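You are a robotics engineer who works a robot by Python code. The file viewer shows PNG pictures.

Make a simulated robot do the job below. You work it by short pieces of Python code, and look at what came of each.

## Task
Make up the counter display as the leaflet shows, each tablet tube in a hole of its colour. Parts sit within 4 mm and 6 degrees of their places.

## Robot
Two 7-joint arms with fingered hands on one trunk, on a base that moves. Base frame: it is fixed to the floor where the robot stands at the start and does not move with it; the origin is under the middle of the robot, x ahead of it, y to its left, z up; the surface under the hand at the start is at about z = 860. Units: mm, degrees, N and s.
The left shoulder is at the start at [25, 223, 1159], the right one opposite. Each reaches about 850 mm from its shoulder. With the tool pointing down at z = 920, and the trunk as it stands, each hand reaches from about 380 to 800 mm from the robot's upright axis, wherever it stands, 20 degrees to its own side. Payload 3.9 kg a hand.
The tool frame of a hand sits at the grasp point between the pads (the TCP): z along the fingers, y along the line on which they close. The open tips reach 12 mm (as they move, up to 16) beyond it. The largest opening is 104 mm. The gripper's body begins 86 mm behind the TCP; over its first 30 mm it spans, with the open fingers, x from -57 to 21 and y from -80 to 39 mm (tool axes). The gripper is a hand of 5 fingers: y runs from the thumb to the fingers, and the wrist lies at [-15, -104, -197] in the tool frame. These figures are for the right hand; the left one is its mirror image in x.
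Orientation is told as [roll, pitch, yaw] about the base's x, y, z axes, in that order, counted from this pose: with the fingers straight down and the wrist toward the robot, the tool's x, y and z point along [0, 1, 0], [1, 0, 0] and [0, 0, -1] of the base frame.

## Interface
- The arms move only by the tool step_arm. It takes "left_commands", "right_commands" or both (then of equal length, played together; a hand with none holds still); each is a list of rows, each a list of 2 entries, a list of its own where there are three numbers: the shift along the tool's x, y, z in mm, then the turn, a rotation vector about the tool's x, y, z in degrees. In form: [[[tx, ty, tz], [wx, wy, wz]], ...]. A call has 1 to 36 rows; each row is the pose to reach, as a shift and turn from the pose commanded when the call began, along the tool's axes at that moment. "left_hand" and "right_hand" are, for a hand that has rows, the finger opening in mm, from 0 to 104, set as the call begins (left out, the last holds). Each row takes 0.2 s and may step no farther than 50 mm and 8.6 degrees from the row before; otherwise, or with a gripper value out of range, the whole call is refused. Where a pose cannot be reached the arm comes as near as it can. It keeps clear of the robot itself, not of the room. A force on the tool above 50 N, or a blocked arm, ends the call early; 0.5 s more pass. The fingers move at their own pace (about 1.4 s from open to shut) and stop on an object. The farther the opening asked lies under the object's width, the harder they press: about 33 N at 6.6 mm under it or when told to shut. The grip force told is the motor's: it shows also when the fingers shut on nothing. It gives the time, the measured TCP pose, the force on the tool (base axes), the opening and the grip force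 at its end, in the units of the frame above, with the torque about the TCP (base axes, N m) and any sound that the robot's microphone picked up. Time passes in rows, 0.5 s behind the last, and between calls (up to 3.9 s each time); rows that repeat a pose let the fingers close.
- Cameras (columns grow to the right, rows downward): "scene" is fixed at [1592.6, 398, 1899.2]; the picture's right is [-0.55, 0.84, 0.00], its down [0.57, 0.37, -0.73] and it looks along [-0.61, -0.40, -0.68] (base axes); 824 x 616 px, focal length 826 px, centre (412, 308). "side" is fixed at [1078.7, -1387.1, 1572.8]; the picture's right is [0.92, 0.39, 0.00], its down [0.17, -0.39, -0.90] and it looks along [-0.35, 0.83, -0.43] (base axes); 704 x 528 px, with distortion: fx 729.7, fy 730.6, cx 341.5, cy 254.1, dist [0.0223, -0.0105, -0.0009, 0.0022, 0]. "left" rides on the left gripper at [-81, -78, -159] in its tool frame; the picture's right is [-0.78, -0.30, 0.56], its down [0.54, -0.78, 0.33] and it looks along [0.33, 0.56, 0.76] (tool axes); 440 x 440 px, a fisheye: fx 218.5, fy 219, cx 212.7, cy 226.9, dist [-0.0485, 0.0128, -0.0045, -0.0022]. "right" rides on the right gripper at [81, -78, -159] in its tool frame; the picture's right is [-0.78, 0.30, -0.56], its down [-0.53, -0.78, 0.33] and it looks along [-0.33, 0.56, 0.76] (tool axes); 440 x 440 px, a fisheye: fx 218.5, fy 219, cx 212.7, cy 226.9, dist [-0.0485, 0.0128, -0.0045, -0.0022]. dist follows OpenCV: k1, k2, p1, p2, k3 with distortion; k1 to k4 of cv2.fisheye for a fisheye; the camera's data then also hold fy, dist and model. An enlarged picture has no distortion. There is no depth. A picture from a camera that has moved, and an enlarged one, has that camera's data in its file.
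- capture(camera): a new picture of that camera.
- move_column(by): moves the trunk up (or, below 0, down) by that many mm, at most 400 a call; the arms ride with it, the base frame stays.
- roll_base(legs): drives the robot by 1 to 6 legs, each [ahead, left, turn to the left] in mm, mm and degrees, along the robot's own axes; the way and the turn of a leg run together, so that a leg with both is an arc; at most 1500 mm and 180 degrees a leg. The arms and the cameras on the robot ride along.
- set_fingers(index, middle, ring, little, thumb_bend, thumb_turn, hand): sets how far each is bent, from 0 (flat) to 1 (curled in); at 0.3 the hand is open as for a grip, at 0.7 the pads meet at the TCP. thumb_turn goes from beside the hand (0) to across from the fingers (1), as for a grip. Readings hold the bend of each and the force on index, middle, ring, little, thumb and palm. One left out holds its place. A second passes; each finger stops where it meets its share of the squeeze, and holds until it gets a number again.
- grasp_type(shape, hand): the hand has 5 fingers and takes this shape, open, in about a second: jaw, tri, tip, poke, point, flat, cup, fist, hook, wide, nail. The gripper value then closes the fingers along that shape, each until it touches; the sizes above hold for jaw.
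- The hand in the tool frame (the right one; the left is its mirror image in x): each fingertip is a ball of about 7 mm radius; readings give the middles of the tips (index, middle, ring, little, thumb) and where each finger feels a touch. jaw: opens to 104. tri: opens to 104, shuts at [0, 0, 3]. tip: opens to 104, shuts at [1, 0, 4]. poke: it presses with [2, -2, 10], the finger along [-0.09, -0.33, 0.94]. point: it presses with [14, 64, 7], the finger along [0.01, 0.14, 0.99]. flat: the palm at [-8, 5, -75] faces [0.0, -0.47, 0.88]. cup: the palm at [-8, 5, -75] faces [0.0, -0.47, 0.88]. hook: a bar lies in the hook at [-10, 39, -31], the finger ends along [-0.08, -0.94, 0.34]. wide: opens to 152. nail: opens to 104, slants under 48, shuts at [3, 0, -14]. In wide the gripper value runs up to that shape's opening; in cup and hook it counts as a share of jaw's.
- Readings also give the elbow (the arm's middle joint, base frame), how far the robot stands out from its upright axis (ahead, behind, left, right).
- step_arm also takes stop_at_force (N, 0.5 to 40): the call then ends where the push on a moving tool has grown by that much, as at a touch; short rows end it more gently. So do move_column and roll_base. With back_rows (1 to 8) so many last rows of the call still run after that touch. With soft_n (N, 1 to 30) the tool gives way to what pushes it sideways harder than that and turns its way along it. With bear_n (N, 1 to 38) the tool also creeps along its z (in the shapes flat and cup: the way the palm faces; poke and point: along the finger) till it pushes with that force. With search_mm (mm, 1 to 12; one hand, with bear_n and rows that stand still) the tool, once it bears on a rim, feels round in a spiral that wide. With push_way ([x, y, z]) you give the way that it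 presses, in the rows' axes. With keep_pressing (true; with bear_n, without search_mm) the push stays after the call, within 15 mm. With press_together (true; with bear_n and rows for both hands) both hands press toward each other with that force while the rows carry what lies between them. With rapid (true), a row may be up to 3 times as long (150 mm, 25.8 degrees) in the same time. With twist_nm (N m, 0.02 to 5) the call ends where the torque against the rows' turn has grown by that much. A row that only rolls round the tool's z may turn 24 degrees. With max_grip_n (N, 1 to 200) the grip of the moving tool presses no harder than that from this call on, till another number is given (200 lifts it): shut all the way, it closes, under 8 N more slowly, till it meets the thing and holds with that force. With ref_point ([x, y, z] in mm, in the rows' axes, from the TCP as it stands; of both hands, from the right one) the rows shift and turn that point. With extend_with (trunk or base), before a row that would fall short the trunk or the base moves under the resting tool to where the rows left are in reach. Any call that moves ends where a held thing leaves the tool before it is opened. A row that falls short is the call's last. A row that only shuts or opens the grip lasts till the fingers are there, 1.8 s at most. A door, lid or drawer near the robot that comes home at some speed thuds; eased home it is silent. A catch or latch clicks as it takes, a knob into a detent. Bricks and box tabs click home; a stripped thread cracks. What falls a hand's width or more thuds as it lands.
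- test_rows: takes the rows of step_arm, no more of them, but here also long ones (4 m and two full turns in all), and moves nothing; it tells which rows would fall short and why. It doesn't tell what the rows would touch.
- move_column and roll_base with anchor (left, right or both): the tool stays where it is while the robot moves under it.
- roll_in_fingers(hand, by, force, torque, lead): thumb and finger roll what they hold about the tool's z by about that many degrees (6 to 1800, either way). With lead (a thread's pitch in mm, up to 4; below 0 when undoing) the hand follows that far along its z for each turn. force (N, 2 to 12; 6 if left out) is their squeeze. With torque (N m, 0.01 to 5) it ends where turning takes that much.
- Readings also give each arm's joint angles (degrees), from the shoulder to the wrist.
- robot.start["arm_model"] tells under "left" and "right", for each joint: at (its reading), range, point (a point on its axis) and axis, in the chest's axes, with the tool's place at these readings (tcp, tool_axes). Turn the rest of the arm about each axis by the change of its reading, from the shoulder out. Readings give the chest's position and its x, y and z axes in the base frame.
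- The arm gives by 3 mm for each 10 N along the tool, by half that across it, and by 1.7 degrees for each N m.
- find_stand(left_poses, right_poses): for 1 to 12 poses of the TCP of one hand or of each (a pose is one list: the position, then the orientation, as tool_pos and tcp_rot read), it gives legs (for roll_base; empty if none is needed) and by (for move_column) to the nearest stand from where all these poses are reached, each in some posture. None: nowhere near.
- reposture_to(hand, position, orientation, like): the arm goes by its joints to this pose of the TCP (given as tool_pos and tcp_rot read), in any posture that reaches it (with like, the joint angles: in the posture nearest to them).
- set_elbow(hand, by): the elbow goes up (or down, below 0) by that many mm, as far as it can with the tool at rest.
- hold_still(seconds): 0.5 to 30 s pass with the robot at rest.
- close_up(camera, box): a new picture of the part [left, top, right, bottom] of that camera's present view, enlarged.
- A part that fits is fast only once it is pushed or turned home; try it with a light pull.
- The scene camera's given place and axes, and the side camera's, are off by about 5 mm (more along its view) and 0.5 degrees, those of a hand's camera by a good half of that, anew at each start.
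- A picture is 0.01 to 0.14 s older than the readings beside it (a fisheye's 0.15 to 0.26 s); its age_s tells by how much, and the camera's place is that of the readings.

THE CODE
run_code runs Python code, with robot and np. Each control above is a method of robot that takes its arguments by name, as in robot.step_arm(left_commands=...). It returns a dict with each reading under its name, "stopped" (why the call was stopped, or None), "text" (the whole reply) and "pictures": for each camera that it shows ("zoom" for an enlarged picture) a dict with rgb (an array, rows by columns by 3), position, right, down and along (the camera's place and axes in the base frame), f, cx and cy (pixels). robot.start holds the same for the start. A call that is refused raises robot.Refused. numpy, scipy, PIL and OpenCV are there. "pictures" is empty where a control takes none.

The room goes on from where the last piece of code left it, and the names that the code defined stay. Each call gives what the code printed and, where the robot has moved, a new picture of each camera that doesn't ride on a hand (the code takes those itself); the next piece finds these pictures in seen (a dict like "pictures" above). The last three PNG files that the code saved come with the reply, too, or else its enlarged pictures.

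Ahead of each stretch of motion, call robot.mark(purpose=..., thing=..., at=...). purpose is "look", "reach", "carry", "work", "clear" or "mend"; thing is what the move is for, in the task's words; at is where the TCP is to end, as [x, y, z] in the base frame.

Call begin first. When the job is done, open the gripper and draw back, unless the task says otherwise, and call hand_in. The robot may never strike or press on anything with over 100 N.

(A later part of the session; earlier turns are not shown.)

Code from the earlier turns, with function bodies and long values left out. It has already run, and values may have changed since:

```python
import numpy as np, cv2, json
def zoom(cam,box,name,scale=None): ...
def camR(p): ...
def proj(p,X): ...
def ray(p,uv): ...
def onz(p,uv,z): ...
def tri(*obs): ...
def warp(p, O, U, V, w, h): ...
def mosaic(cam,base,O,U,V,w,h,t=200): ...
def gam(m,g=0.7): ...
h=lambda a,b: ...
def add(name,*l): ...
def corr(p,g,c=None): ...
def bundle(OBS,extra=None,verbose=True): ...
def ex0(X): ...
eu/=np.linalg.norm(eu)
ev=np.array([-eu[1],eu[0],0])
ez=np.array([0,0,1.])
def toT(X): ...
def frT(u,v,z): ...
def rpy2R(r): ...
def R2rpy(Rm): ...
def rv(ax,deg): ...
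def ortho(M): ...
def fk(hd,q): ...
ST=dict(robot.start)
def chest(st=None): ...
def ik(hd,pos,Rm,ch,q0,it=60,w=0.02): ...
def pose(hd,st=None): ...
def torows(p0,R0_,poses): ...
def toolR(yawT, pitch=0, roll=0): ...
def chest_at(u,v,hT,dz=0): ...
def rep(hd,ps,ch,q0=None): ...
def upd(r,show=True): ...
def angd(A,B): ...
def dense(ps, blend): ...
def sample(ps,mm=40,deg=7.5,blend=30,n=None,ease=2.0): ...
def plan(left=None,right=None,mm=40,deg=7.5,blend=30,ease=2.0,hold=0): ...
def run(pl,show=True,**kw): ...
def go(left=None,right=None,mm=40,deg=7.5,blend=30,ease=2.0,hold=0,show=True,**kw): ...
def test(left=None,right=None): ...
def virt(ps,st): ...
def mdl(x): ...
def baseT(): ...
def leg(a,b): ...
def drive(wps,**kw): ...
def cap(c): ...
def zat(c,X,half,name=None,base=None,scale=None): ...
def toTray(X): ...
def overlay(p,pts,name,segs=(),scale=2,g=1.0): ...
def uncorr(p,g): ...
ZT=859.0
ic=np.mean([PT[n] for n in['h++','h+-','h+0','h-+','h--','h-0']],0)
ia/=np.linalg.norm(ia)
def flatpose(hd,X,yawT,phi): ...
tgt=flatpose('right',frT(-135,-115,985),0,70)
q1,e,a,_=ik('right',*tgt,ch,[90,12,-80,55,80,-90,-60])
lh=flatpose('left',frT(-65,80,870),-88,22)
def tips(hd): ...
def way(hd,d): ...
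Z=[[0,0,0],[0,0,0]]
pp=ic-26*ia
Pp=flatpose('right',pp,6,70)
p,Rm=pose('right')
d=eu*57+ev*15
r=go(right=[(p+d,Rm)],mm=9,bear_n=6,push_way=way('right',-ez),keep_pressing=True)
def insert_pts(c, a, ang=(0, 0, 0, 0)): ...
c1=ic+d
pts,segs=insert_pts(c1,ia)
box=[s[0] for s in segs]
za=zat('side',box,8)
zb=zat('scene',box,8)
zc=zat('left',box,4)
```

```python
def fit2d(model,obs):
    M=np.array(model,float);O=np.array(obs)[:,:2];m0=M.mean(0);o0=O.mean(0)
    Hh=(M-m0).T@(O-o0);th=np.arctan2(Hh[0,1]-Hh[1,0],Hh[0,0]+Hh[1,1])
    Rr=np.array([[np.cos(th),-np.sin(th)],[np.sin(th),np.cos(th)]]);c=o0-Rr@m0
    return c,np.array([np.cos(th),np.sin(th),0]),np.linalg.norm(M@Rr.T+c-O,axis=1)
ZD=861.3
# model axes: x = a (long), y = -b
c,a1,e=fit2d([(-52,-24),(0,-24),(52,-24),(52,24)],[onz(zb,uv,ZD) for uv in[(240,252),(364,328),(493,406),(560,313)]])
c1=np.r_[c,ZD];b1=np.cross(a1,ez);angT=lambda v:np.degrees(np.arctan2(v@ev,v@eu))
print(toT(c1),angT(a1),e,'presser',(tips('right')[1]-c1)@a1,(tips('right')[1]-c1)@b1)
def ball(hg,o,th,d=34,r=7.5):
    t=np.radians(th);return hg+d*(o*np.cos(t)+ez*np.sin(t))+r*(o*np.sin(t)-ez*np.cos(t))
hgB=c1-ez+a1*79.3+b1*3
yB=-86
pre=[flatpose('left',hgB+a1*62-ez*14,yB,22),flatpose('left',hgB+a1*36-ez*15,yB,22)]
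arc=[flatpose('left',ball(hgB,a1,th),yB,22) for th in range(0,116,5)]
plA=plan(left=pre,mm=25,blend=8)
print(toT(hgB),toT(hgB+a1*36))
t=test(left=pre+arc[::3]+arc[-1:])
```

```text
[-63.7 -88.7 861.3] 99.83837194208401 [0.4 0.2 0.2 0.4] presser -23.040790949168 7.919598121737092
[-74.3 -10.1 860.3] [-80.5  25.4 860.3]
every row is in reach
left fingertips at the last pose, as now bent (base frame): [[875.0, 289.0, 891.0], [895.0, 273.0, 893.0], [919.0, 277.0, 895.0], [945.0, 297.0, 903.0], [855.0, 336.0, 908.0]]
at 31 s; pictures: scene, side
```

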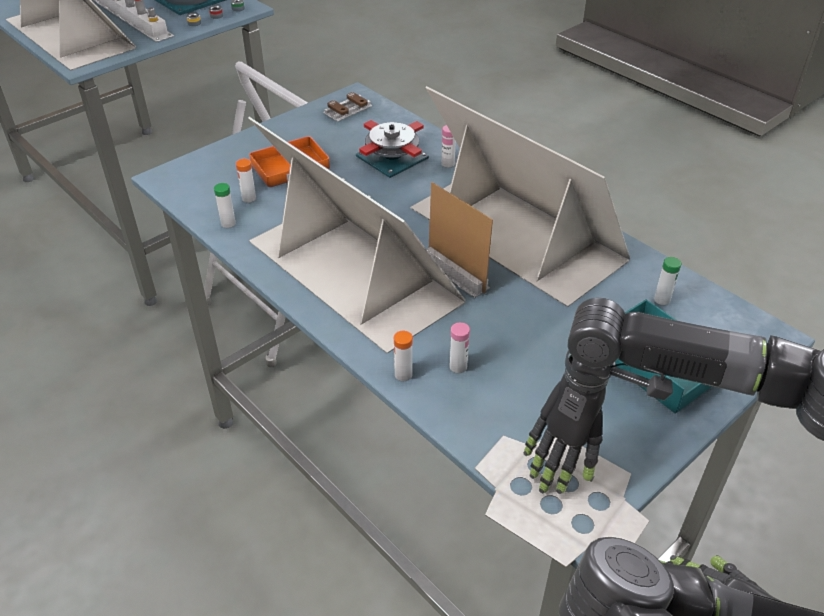

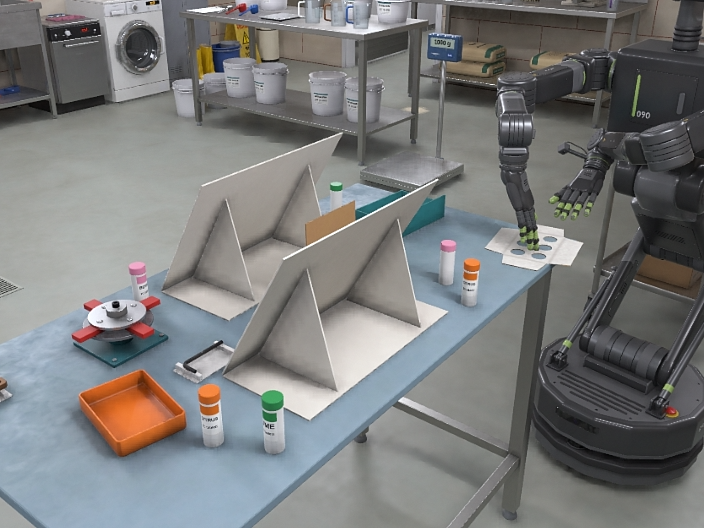

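```python
robot.mark(purpose='work',thing='deck of the insert: hold it down',at=pose('right')[0].tolist())
r=upd(robot.step_arm(right_commands=[Z]*3,bear_n=14,push_way=way('right',-ez),keep_pressing=True))
print([toT(t) for t in tips('right')],ST['right_finger forces'])
robot.mark(purpose='reach',thing='leg of the insert',at=pre[-1][0].tolist())
r=run(plA)
print(toT(tips('left')[1]),ST['right_finger forces'],ST.get('right_still pressing with'))
if not r['stopped']:
    robot.mark(purpose='work',thing='leg of the insert: bend it past square',at=arc[-1][0].tolist())
    r=go(left=arc,mm=5,blend=3,ease=1,hold=2,stop_at_force=8)
    print(toT(tips('left')[1]),toT(ball(hgB,a1,115)),ST['left_finger forces'],ST['right_finger forces'],ST.get('left_mean force'))
pts,segs=insert_pts(c1,a1,(115,0,0,0));box=[s[0] for s in segs]
za=zat('side',box,8);zb=zat('scene',box,8);zc=zat('right',box,4)
overlay(za,pts,'a',segs,1);overlay(zb,pts,'b',segs,1);overlay(zc,pts,'c',segs,2)
```

```text
t=32.4 stopped=None
 l T[-80.7 176.3 831.3] rot[  -0.1  -13.1 -102.6] F[ 0.9  0.1 -0.4] w=0.1 g=0.0 q=[80, -13, -115, 114, 38, -115, 140]
 r T[-152.8 -111.8  908.1] rot[-0.6 33.2 -8.9] F[-2.1  1.4 11.3] w=0.0 g=0.0 q=[88, 9, -86, 46, 88, -87, -68] 
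 
[array([-64.4, -91.3, 875.5]), array([ -51.3, -110.9,  866.8]), array([ -54.8, -135.4,  875.6]), array([ -63.5, -157.9,  898.4]), array([-84.4, -64.1, 916.4])] [0.0, 10.8, 0.0, 0.0, 0.0, 0.0]
t=33.9 stopped=None
 l T[-97.4 122.9 801.8] rot[   0.2  -13.1 -100.5] F[ 0.6  0.7 -0.3] w=0.1 g=0.0 q=[70, -7, -109, 103, 24, -111, 124]
 r T[-151.3 -111.6  906.7] rot[-0.6 32.7 -8.9] F[-2.8  1.4 13.6] w=0.0 g=0.0 q=[89, 10, -86, 47, 88, -87, -67] 
 
[-80.5  25.2 845.8] [0.0, 14.0, 0.1, 0.0, 0.0, 0.0] 14
t=38.7 stopped=None
 l T[-89.9  81.1 847.7] rot[  -0.1  -13.  -100.6] F[0.4 1.3 0.6] w=0.1 g=0.1 q=[73, -1, -100, 105, 24, -111, 114]
 r T[-149.9 -112.3  907.7] rot[-0.7 32.4 -8.9] F[-2.7  2.  14.4] w=0.0 g=0.0 q=[89, 10, -86, 47, 89, -87, -68] 
 
[-72.2 -15.6 887. ] [-73.  -17.5 894.3] [0.1, 0.9, 0.0, 0.0, 0.0, 0.0] [0.0, 14.3, 0.0, 0.0, 0.0, 0.0] [0.16, 0.83, 0.28]
at 39 s; pictures: scene, side, a.png, b.png, c.png
```

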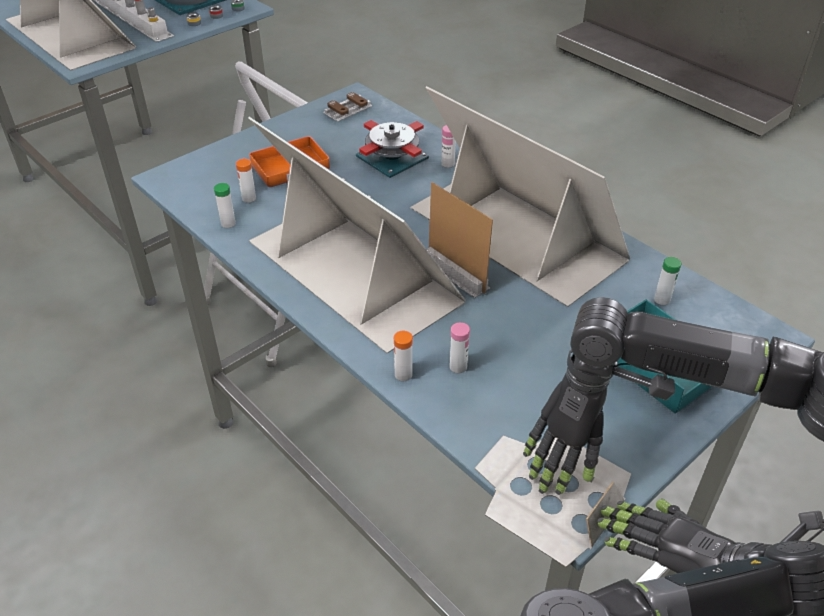

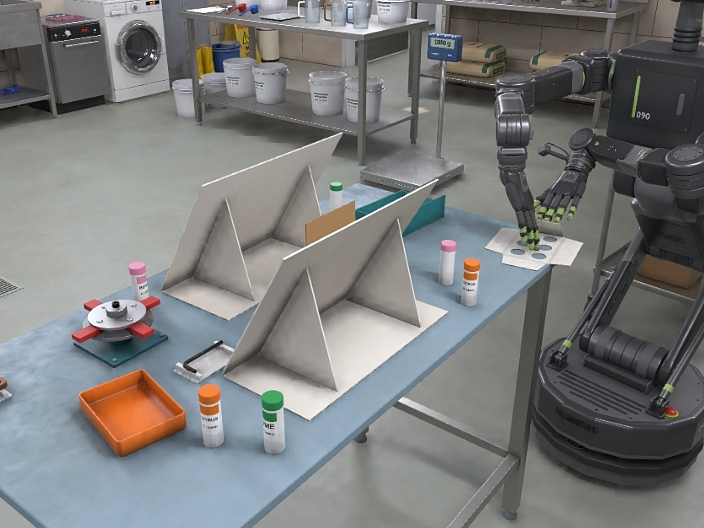

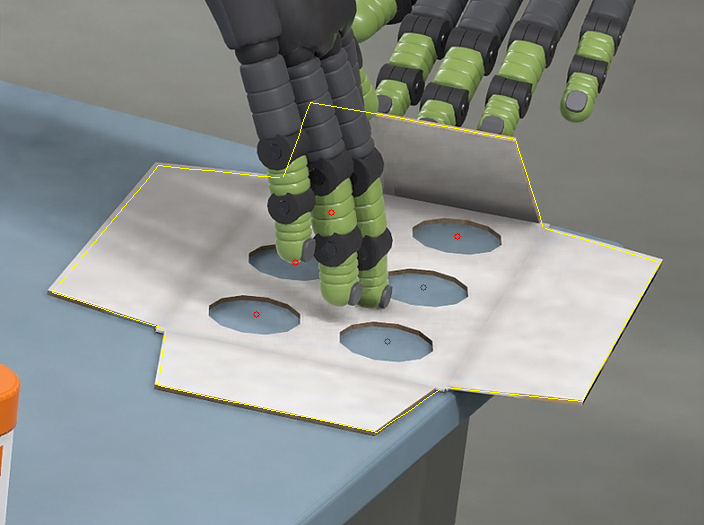

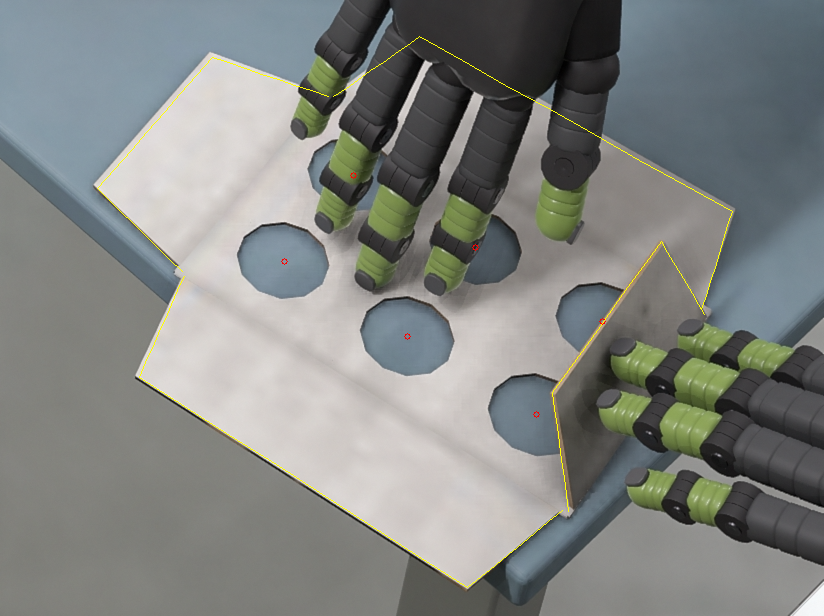

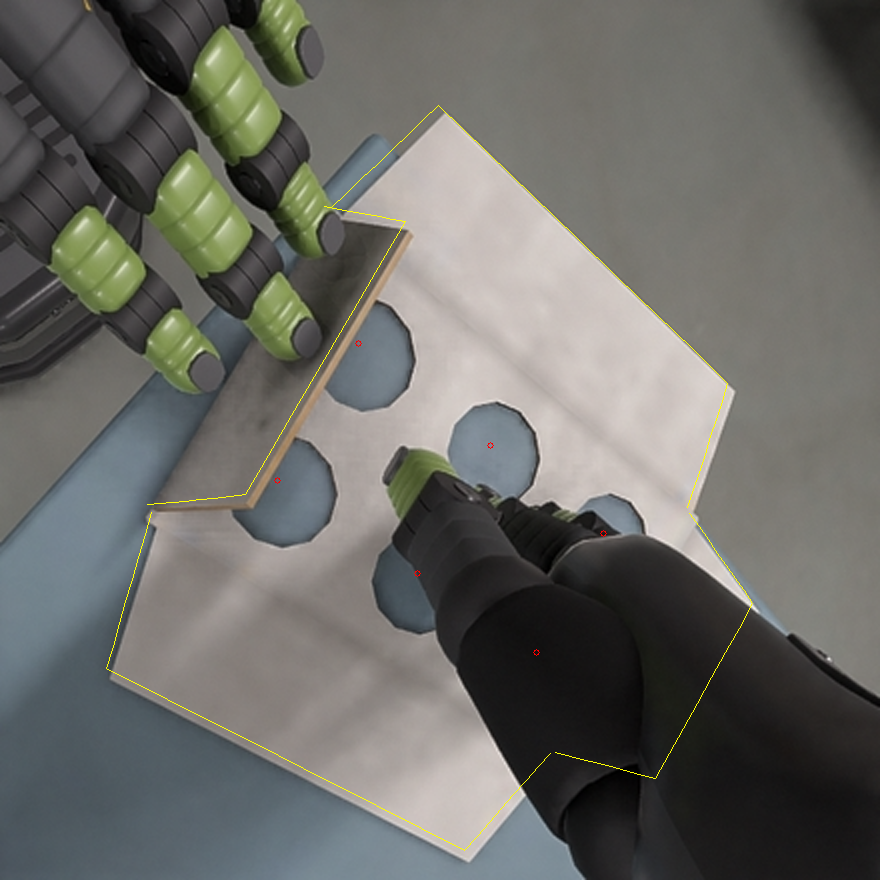

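```python
wp=flatpose('left',ball(hgB,a1,68),yB,22)
robot.mark(purpose='clear',thing='leg of the insert',at=wp[0].tolist())
r=go(left=[wp],mm=14)
print(toT(tips('left')[1]),ST['left_finger forces'])
def fan(c,a,k,angs):
    s=[]
    for th in angs:
        A=[0]*4;A[k]=th;s.append(insert_pts(c,a,A)[1][3*k+1])
    return s
zb=zat('scene',[hgB+b1*60,hgB-b1*60+ez*45],12);zc=zat('right',[hgB+b1*60,hgB-b1*60+ez*45],10)
overlay(zb,[],'b',fan(c1,a1,0,[70,80,90,100,110]),1);overlay(zc,[],'c',fan(c1,a1,0,[70,80,90,100,110]),2)
```

```text
t=39.9 stopped=None
 l T[-94.9 105.7 846.3] rot[   0.   -12.7 -100.5] F[ 0.6  0.  -0.5] w=0.1 g=0.1 q=[70, -4, -100, 106, 22, -115, 116]
 r T[-150.4 -112.2  907.7] rot[-0.6 32.6 -8.9] F[-2.1  1.3 13.9] w=0.0 g=0.0 q=[89, 10, -86, 47, 88, -87, -68] 
 
[-77.8   6.8 888.9] [0.0, 0.1, 0.0, 0.1, 0.1, 0.0]
at 40 s; pictures: scene, side, b.png, c.png
```

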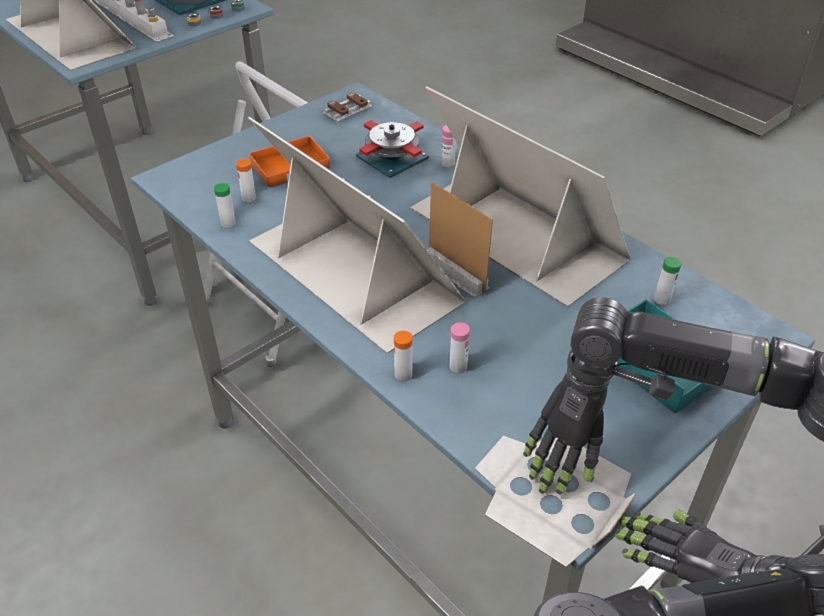

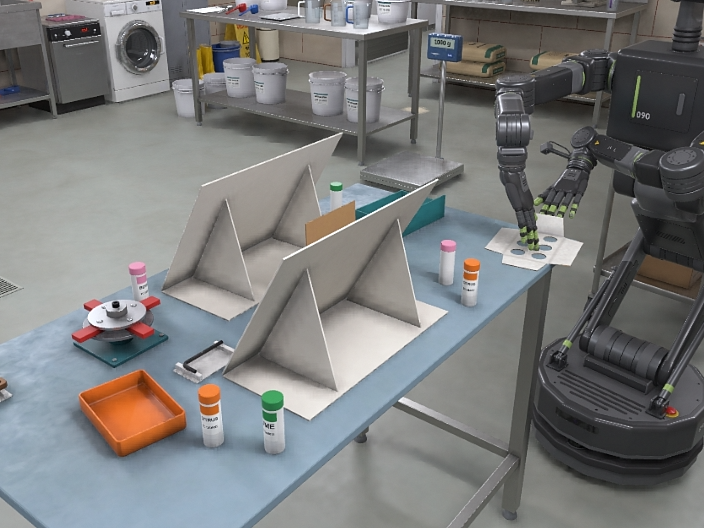

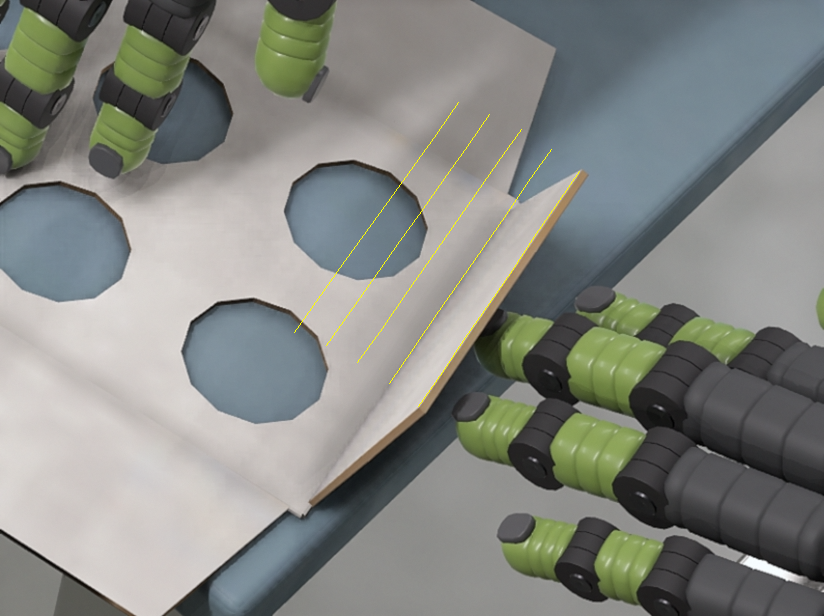

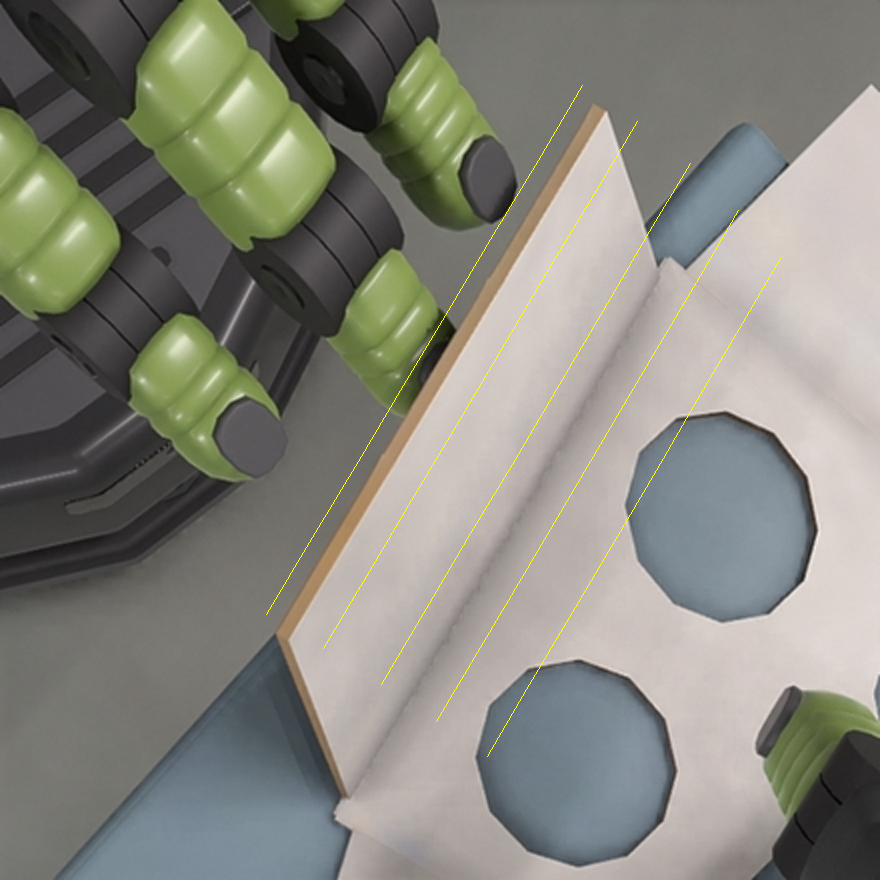

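```python
def flap_angle(hd,hg,o):
    t=tips(hd)[1]-hg;s,h_=t@o,t[2];return np.degrees(np.arctan2(h_,s)+np.arcsin(6.6/np.hypot(s,h_))),np.hypot(s,h_)
print(flap_angle('left',hgB,a1),ST['left_fingertips'][1])
arc=[flatpose('left',ball(hgB,a1,th,36,7),yB,22) for th in range(78,139,5)]
robot.mark(purpose='work',thing='leg of the insert: bend it past square',at=arc[-1][0].tolist())
r=go(left=arc,mm=8,blend=3,ease=1,hold=1)
print(flap_angle('left',hgB,a1),ST['left_finger forces'],ST['left_fingertips'][1])
zb=zat('scene',[hgB+b1*60,hgB-b1*60+ez*45],12);zc=zat('side',[hgB+b1*60,hgB-b1*60+ez*45],12)
overlay(zb,[],'b',fan(c1,a1,0,[120,130,140,150]),1);overlay(zc,[],'c',fan(c1,a1,0,[120,130,140,150]),1)
```

```text
(np.float64(70.37837887032468), np.float64(33.375267382147925)) [10.0, 106.8, -19.6]
t=42.0 stopped=None
 l T[-86.1  65.7 845.2] rot[  -0.1  -13.4 -100.6] F[0.2 0.6 0. ] w=0.1 g=0.1 q=[71, 0, -98, 104, 21, -110, 111]
 r T[-149.7 -112.4  907.7] rot[-0.6 32.6 -8.9] F[-0.8  1.5 14.1] w=0.0 g=0.1 q=[89, 10, -86, 47, 89, -87, -67] 
 
(np.float64(137.70896883537904), np.float64(39.14799346429541)) [0.1, 0.6, 0.1, 0.0, 0.0, 0.0] [11.1, 108.1, -21.5]
at 42 s; pictures: scene, side, b.png, c.png
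```

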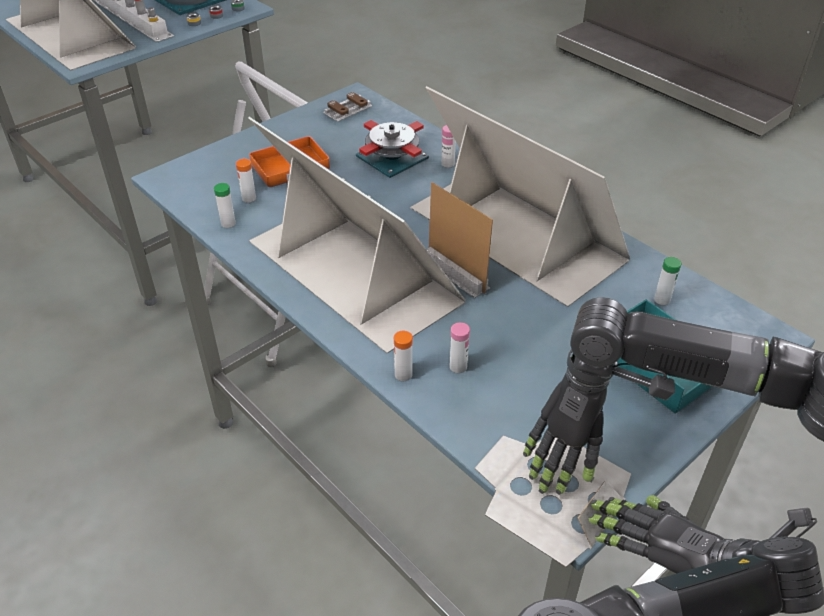

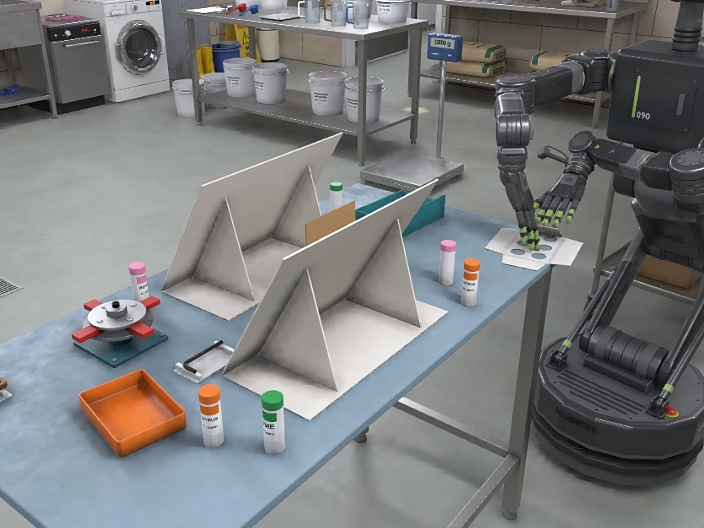

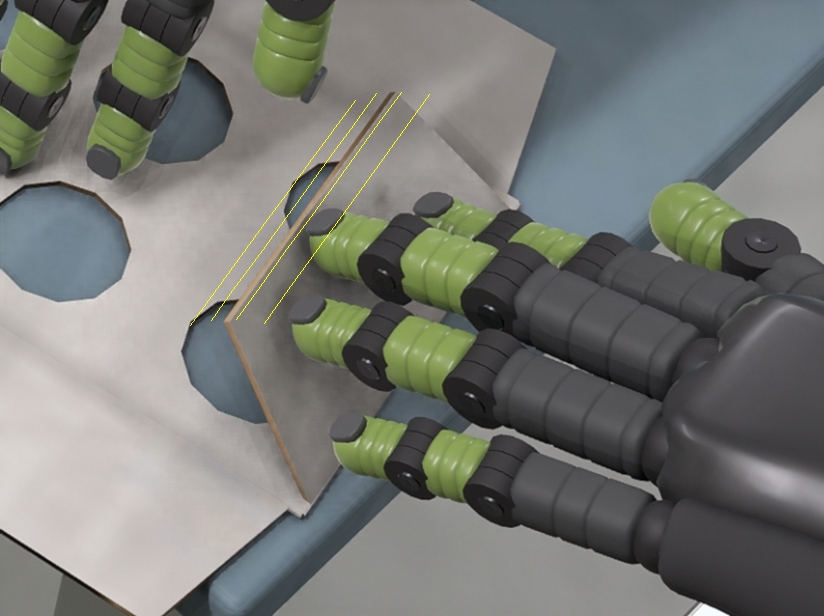

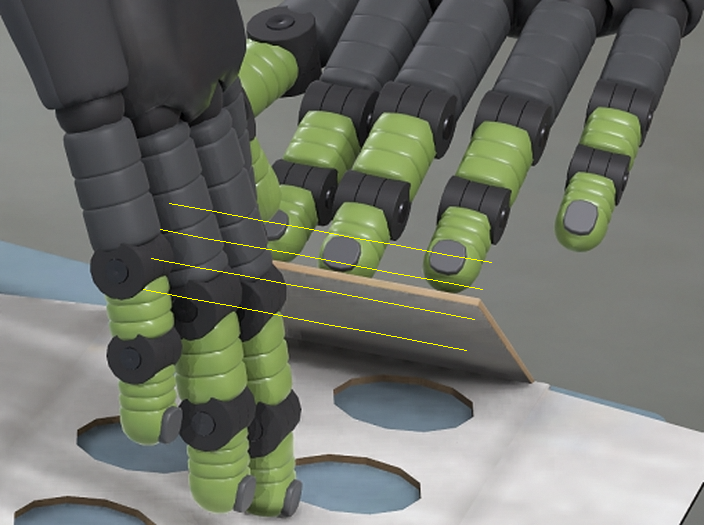

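```python
w1=flatpose('left',ball(hgB,a1,143,35.5,7),yB,22)
w2=flatpose('left',ball(hgB,a1,105,35,7),yB,22);w3=flatpose('left',ball(hgB,a1,66,36,9),yB,22)
r=run({'left':[w1,w1]},show=False);print(flap_angle('left',hgB,a1))
zc=zat('side',[hgB+b1*60,hgB-b1*60+ez*45],12);overlay(zc,[],'a',fan(c1,a1,0,[120,130,140,150]),1)
robot.mark(purpose='clear',thing='leg of the insert',at=w3[0].tolist())
r=go(left=[w2,w3],mm=18,blend=10)
print(flap_angle('left',hgB,a1),ST['left_finger forces'],ST['left_fingertips'][1])
zb=zat('scene',[hgB+b1*60,hgB-b1*60+ez*45],12)
overlay(zb,[],'b',fan(c1,a1,0,[70,80,90,100]),1)
```

```text
(np.float64(140.66417130221015), np.float64(35.8142618982761))
t=44.5 stopped=None
 l T[-95.1 110.1 844.3] rot[   0.1  -12.8 -100.6] F[0.2 0.9 0.2] w=0.1 g=0.0 q=[71, -4, -101, 107, 23, -115, 117]
 r T[-152.1 -111.4  907.6] rot[-0.5 32.7 -9. ] F[-4.   0.3 15.8] w=0.0 g=0.0 q=[88, 9, -86, 47, 88, -87, -68] 
 
(np.float64(50.746467270006974), np.float64(32.31903698731625)) [0.0, 0.0, 0.1, 0.1, 0.0, 0.0] [11.5, 101.8, -14.1]
at 45 s; pictures: scene, side, a.png, b.png
```

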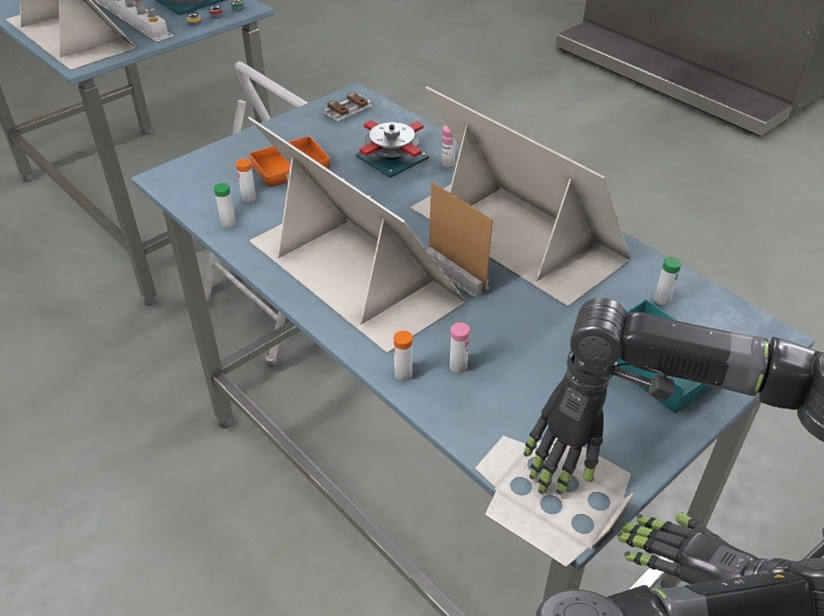

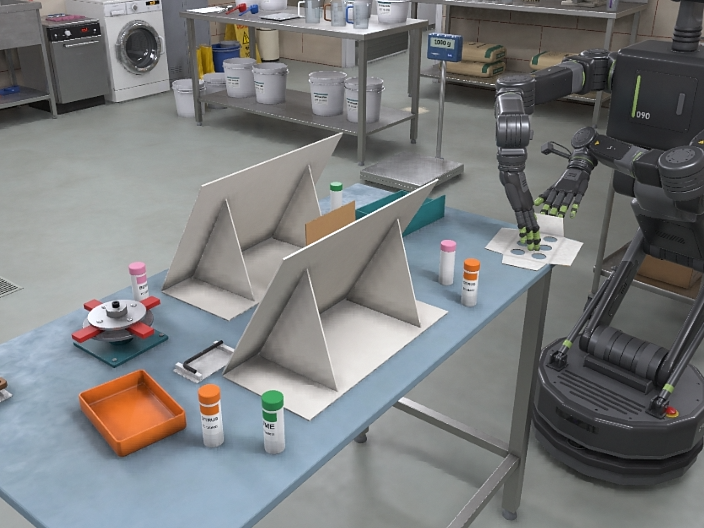

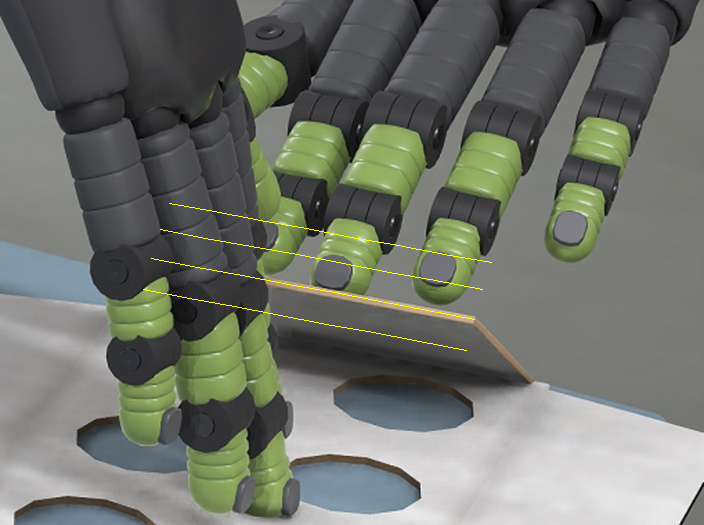

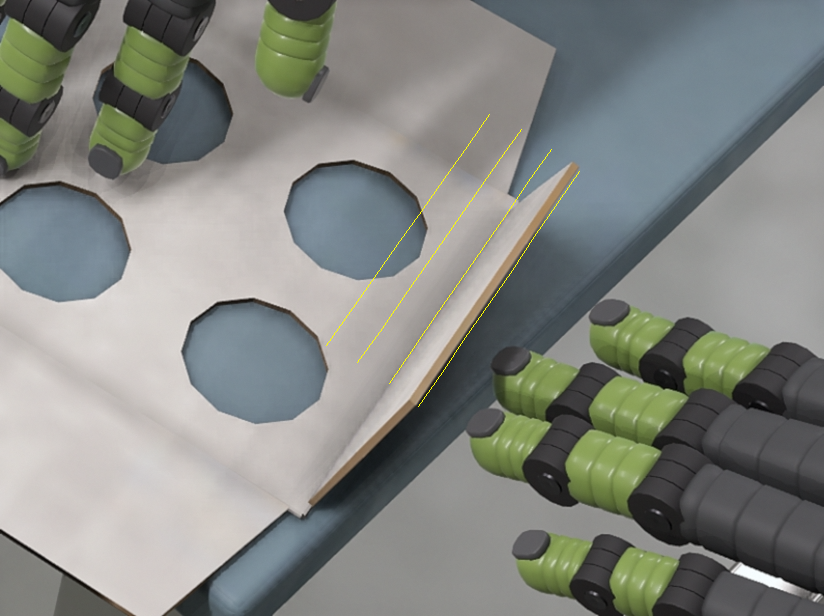

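```python
arc=[flatpose('left',ball(hgB,a1,th,35,7),yB,22) for th in range(80,161,5)]
robot.mark(purpose='work',thing='leg of the insert: bend it past square',at=arc[-1][0].tolist())
r=go(left=arc,mm=5,blend=3,ease=1,hold=2,stop_at_force=5)
print(flap_angle('left',hgB,a1),ST['left_finger forces'],ST['left_fingertips'][1],ST.get('left_mean force'))
zc=zat('side',[hgB+b1*60,hgB-b1*60+ez*45],12);overlay(zc,[],'a',fan(c1,a1,0,[140,150,160,170]),1)
robot.mark(purpose='clear',thing='leg of the insert',at=w3[0].tolist())
r=go(left=[flatpose('left',ball(hgB,a1,135,35,7),yB,22),w2,w3],mm=18,blend=10)
zb=zat('scene',[hgB+b1*60,hgB-b1*60+ez*45],12)
overlay(zb,[],'b',fan(c1,a1,0,[70,80,90,100]),1)
```

```text
t=48.1 stopped=None
 l T[-85.4  58.2 835. ] rot[   0.1  -12.9 -100.6] F[-0.3  0.2  1.4] w=0.1 g=0.1 q=[72, 1, -100, 102, 22, -107, 112]
 r T[-151.2 -113.   907.5] rot[-0.8 32.4 -9. ] F[-1.5  0.1 14.8] w=0.0 g=0.1 q=[88, 10, -86, 47, 89, -87, -67] 
 
(np.float64(161.20535830680146), np.float64(35.68398637622638)) [0.0, 0.9, 0.0, 0.0, 0.0, 0.1] [10.4, 106.7, -19.5] [0.19, -0.11, 1.1]
t=49.9 stopped=None
 l T[-95.1 110.  847.1] rot[  -0.3  -13.3 -101. ] F[-0.3 -0.1  0. ] w=0.1 g=0.2 q=[71, -4, -101, 107, 23, -115, 117]
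 r T[-151.2 -113.1  907.5] rot[-0.8 32.4 -9.1] F[-1.3  0.6 14.4] w=0.0 g=0.1 q=[88, 10, -86, 47, 89, -87, -67]
at 50 s; pictures: scene, side, a.png, b.png
```

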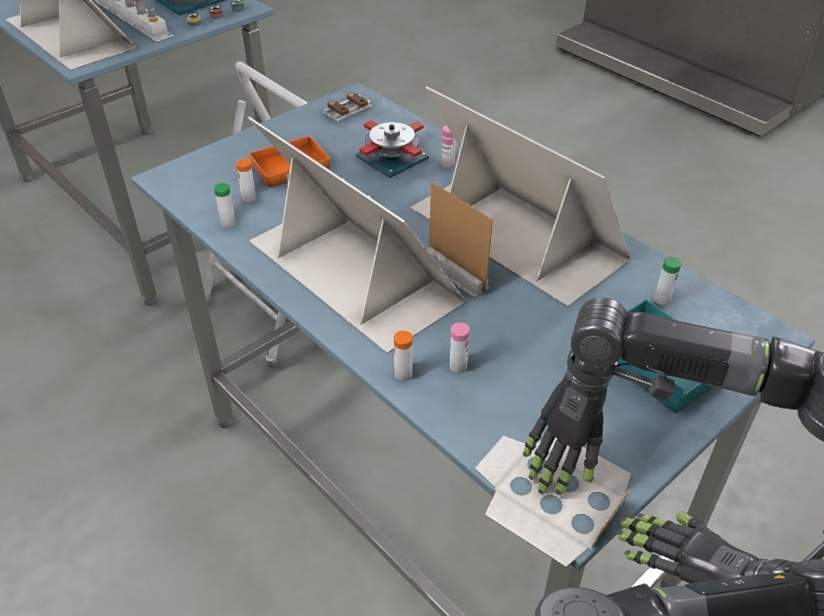

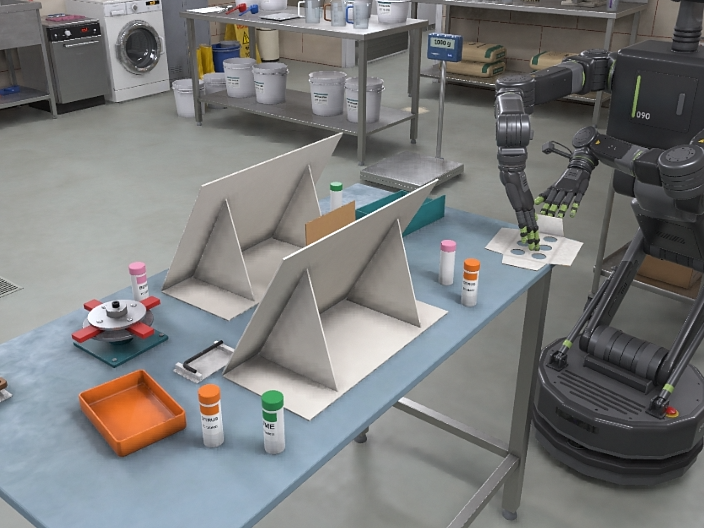

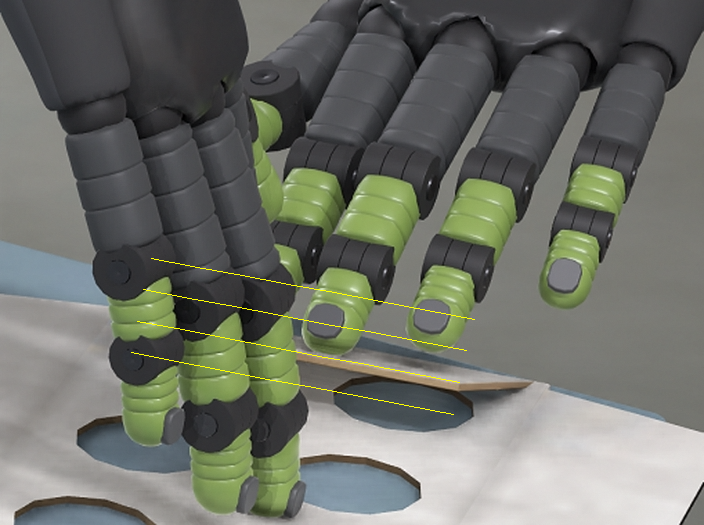

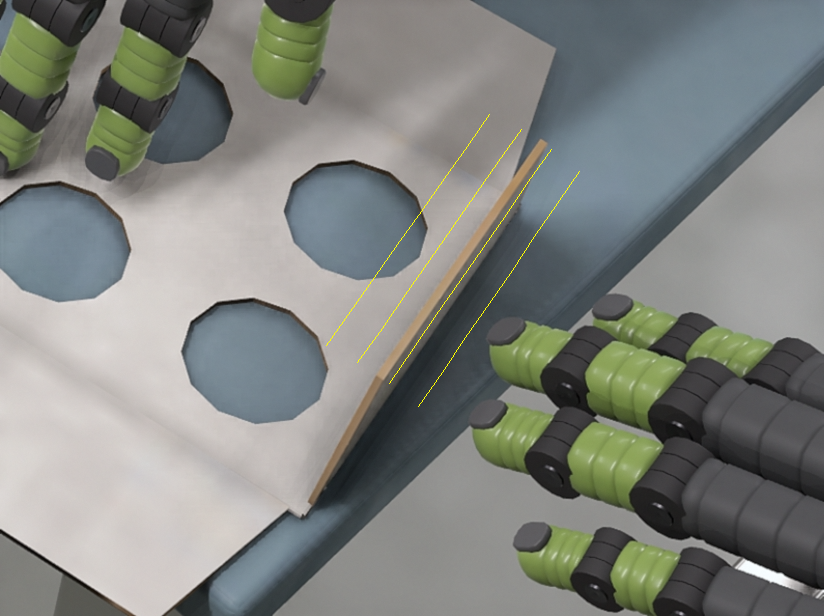

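```python
hgC=c1-ez+b1*51.3-a1*12;yC=angT(-b1)
lw=[flatpose('left',frT(-62,32,893),-92,22),flatpose('left',frT(42,18,893),-125,22),flatpose('left',hgC+b1*72+a1*15+ez*14,yC+5,22),flatpose('left',hgC+b1*64-ez*14,yC,22),flatpose('left',hgC+b1*36-ez*15,yC,22)]
pn=c1-25*a1-13*b1;pn[2]=ZD+6+3
t0=tips('right')[1]
rw=[flatpose('right',t0+ez*12,8,70),flatpose('right',pn+ez*8,9,70),flatpose('right',pn,9,70)]
pl=plan(left=lw,mm=32,deg=7,blend=14);n=len(pl['left'])
rs=sample([pose('right')]+rw,blend=6,n=6);pl['right']=rs+[rs[-1]]*(n-6)
arcC=[flatpose('left',ball(hgC,b1,th,35,7),yC,22) for th in range(0,169,6)]
t=test(left=lw+arcC[::4])
if 'every row is in reach' in t:
    robot.mark(purpose='reach',thing='leg of the insert',at=lw[-1][0].tolist())
    r=run(pl)
    print(toT(tips('left')[1]),toT(hgC+b1*36-ez*15))
    robot.mark(purpose='work',thing='deck of the insert: hold it down',at=pose('right')[0].tolist())
    r=upd(robot.step_arm(right_commands=[Z]*4,bear_n=10,push_way=way('right',-ez),keep_pressing=True))
    print([np.array([(t-c1)@a1,(t-c1)@b1,t[2]-ZD]) for t in tips('right')],ST['right_finger forces'])
pts,segs=insert_pts(c1,a1,(83,0,0,0));box=[s[0] for s in segs]
za=zat('side',box,8);zb=zat('scene',box,8)
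overlay(za,pts,'a',segs,1);overlay(zb,pts,'b',segs,1)
```

```text
every row is in reach
left fingertips at the last pose, as now bent (base frame): [[919.0, 208.0, 871.0], [904.0, 187.0, 872.0], [911.0, 165.0, 875.0], [934.0, 141.0, 882.0], [963.0, 234.0, 888.0]]
t=54.1 stopped=None
 l T[122.9 -58.2 799.6] rot[ -0.3 -13.  175.6] F[-0.4 -0.7  0.6] w=0.1 g=0.1 q=[98, 41, -136, 86, 3, 23, 76]
 r T[-171.  -118.6  913. ] rot[ 0.7 35.6 -5.4] F[-2.9  1.9 12.9] w=0.0 g=0.0 q=[89, 8, -87, 42, 87, -89, -73] 
 
[ 28.3 -86.7 842.4] [ 24.3 -85.6 845.3]
t=55.2 stopped=None
 l T[122.2 -57.5 799.9] rot[ -0.3 -13.1 175.6] F[ 0.6 -1.1  1. ] w=0.1 g=0.1 q=[98, 41, -136, 86, 3, 23, 76]
 r T[-169.4 -118.7  912.9] rot[ 0.8 36.  -5.2] F[-2.8  1.2 11.4] w=0.0 g=0.0 q=[89, 8, -87, 43, 87, -89, -73] 
 
[array([ -1. , -22.1,  13.2]), array([-23.9, -12.8,   3.6]), array([-46.1, -16.6,  13.8]), array([-67.8, -26.9,  36.7]), array([ 27.5, -35.4,  57.1])] [0.0, 10.3, 0.0, 0.0, 0.0, 0.0]
at 55 s; pictures: scene, side, a.png, b.png
```

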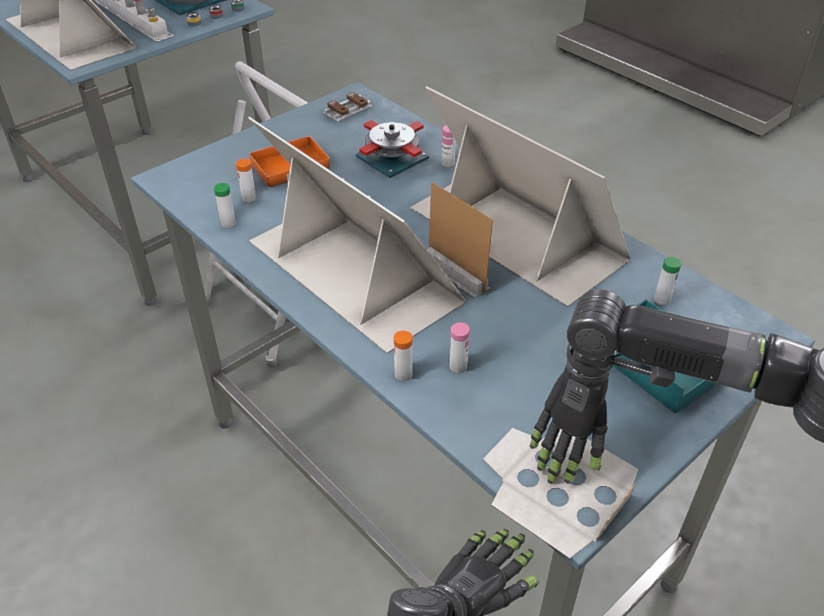

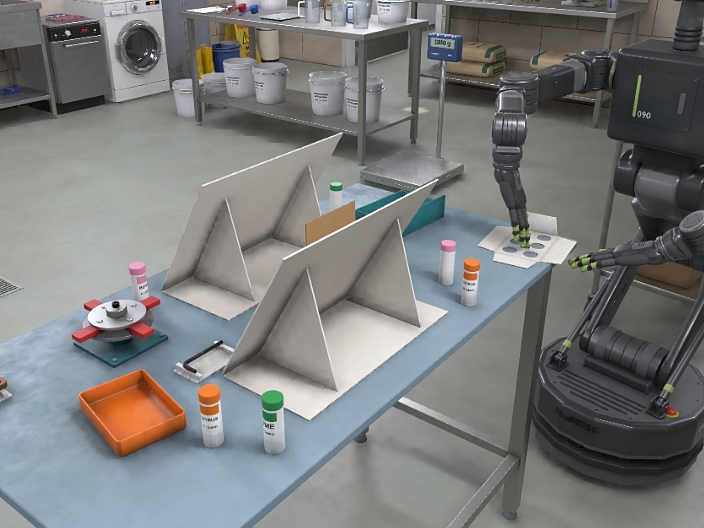

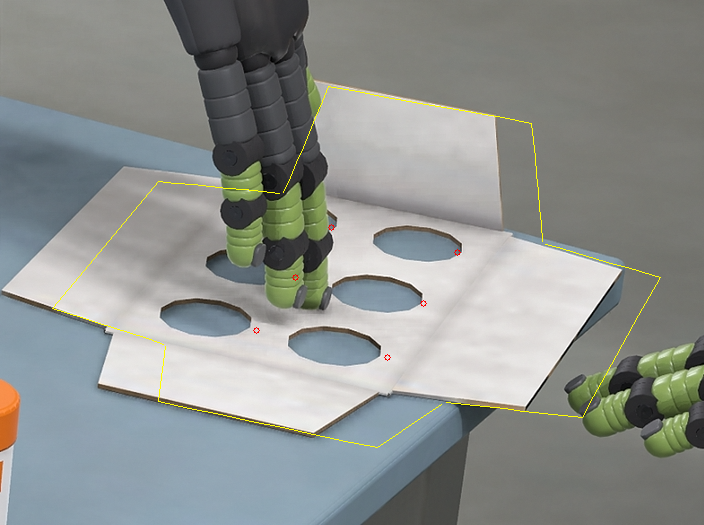

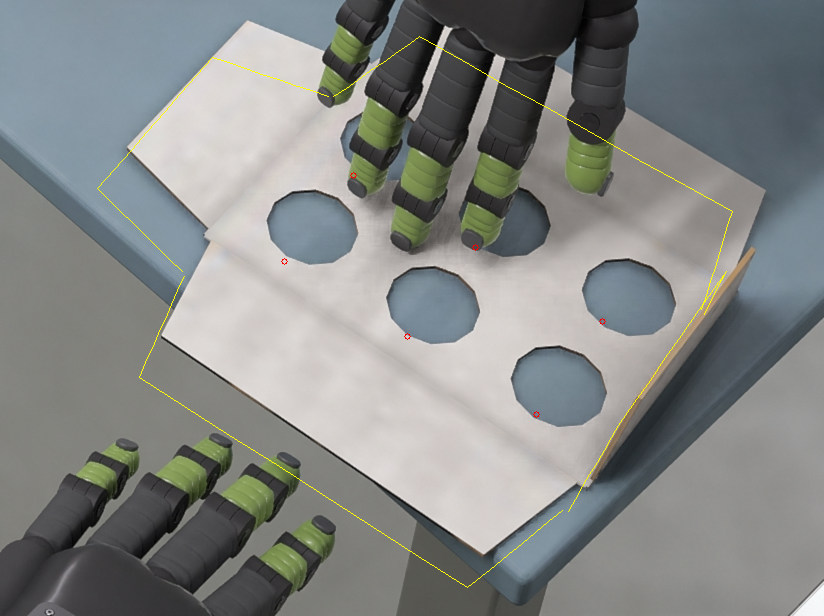

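```python
c,a1,e=fit2d([(-52,-24),(0,-24),(52,-24),(52,24)],[onz(zb,uv,ZD) for uv in[(312,227),(433,305),(558,386),(629,297)]])
c1=np.r_[c,ZD];b1=np.cross(a1,ez)
print(toT(c1),angT(a1),e,'presser',(tips('right')[1]-c1)@a1,(tips('right')[1]-c1)@b1)
for aa in(-60,-40,-20,0,40): print(aa,toT(c1+b1*96.5+a1*aa))
print('table edge',toT(onz(zb,(0,128),ZT)),toT(onz(zb,(160,268),ZT)),toT(onz(zb,(505,578),ZT)))
print([toT(t) for t in tips('left')])
```

```text
[-80.6 -90.1 861.3] 97.61487091760279 [0.4 0.1 0.2 0.4] presser -25.22658599302376 4.997738761074796
-60 [  23.  -136.8  861.3]
-40 [  20.4 -117.   861.3]
-20 [ 17.7 -97.2 861.3]
0 [ 15.1 -77.3 861.3]
40 [  9.8 -37.7 861.3]
table edge [   2.4 -249.3  859. ] [   3.2 -165.1  859. ] [  7.1  -0.6 859. ]
[array([ 35.1, -61.5, 841.2]), array([ 27.7, -86. , 842.9]), array([  39.6, -106.7,  845.1]), array([  66.9, -123.4,  853.2]), array([ 71.4, -25.9, 858.3])]
at 55 s; pictures: none, as the robot has not moved
```

```python
hgC=c1-ez+b1*51.3-a1*42;yC=angT(-b1)
p,Rm=pose('right');pn=c1-25*a1-14*b1;pn[2]=ZD+6+6
robot.mark(purpose='mend',thing='deck of the insert: shift the holding finger',at=flatpose('right',pn,8,70)[0].tolist())
r=go(left=[flatpose('left',hgC+b1*39-ez*14,yC,22)],right=[(p+ez*24,Rm)],mm=14,show=False)
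print(toT(tips('right')[1]),ST['right_wrist_force'],toT(tips('left')[1]),toT(hgC+b1*39-ez*14))
r=go(right=[flatpose('right',pn+ez*4+b1*2,8,70),flatpose('right',pn,8,70)],mm=14,blend=4,show=False)
robot.mark(purpose='work',thing='deck of the insert: hold it down',at=(pose('right')[0]-6*ez).tolist())
r=upd(robot.step_arm(right_commands=[Z]*5,bear_n=10,push_way=way('right',-ez),keep_pressing=True))
print([np.array([(t-c1)@a1,(t-c1)@b1,t[2]-ZD]) for t in tips('right')],ST['right_finger forces'])
pts,segs=insert_pts(c1,a1,(83,0,0,0));box=[s[0] for s in segs]
za=zat('side',box,8);zb=zat('scene',box,8)
overlay(za,pts,'a',segs,1);overlay(zb,pts,'b',segs,1)
```

```text
[ -76.7 -114.5  883.5] [-0.3, -0.3, 0.8] [  11.6 -121.8  844.7] [  14.5 -119.8  846.3]
t=59.7 stopped=None
 l T[107.2 -97.  802.2] rot[ -0.2 -12.8 173.3] F[ 1.6  0.9 -0.8] w=0.1 g=0.0 q=[94, 36, -129, 74, -6, 32, 83]
 r T[-189.7 -121.6  910.1] rot[-0.2 33.9 -6.4] F[-2.2  0.8 10. ] w=0.0 g=0.2 q=[88, 11, -85, 44, 87, -89, -75] 
 
[array([ -5.6, -23.2,  13.6]), array([-26.4, -13.6,   5. ]), array([-49.2, -17.4,  14.9]), array([-70.9, -27.9,  37.7]), array([ 24.3, -39.7,  56.5])] [0.1, 9.8, 0.0, 0.1, 0.0, 0.1]
at 60 s; pictures: scene, side, a.png, b.png
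```

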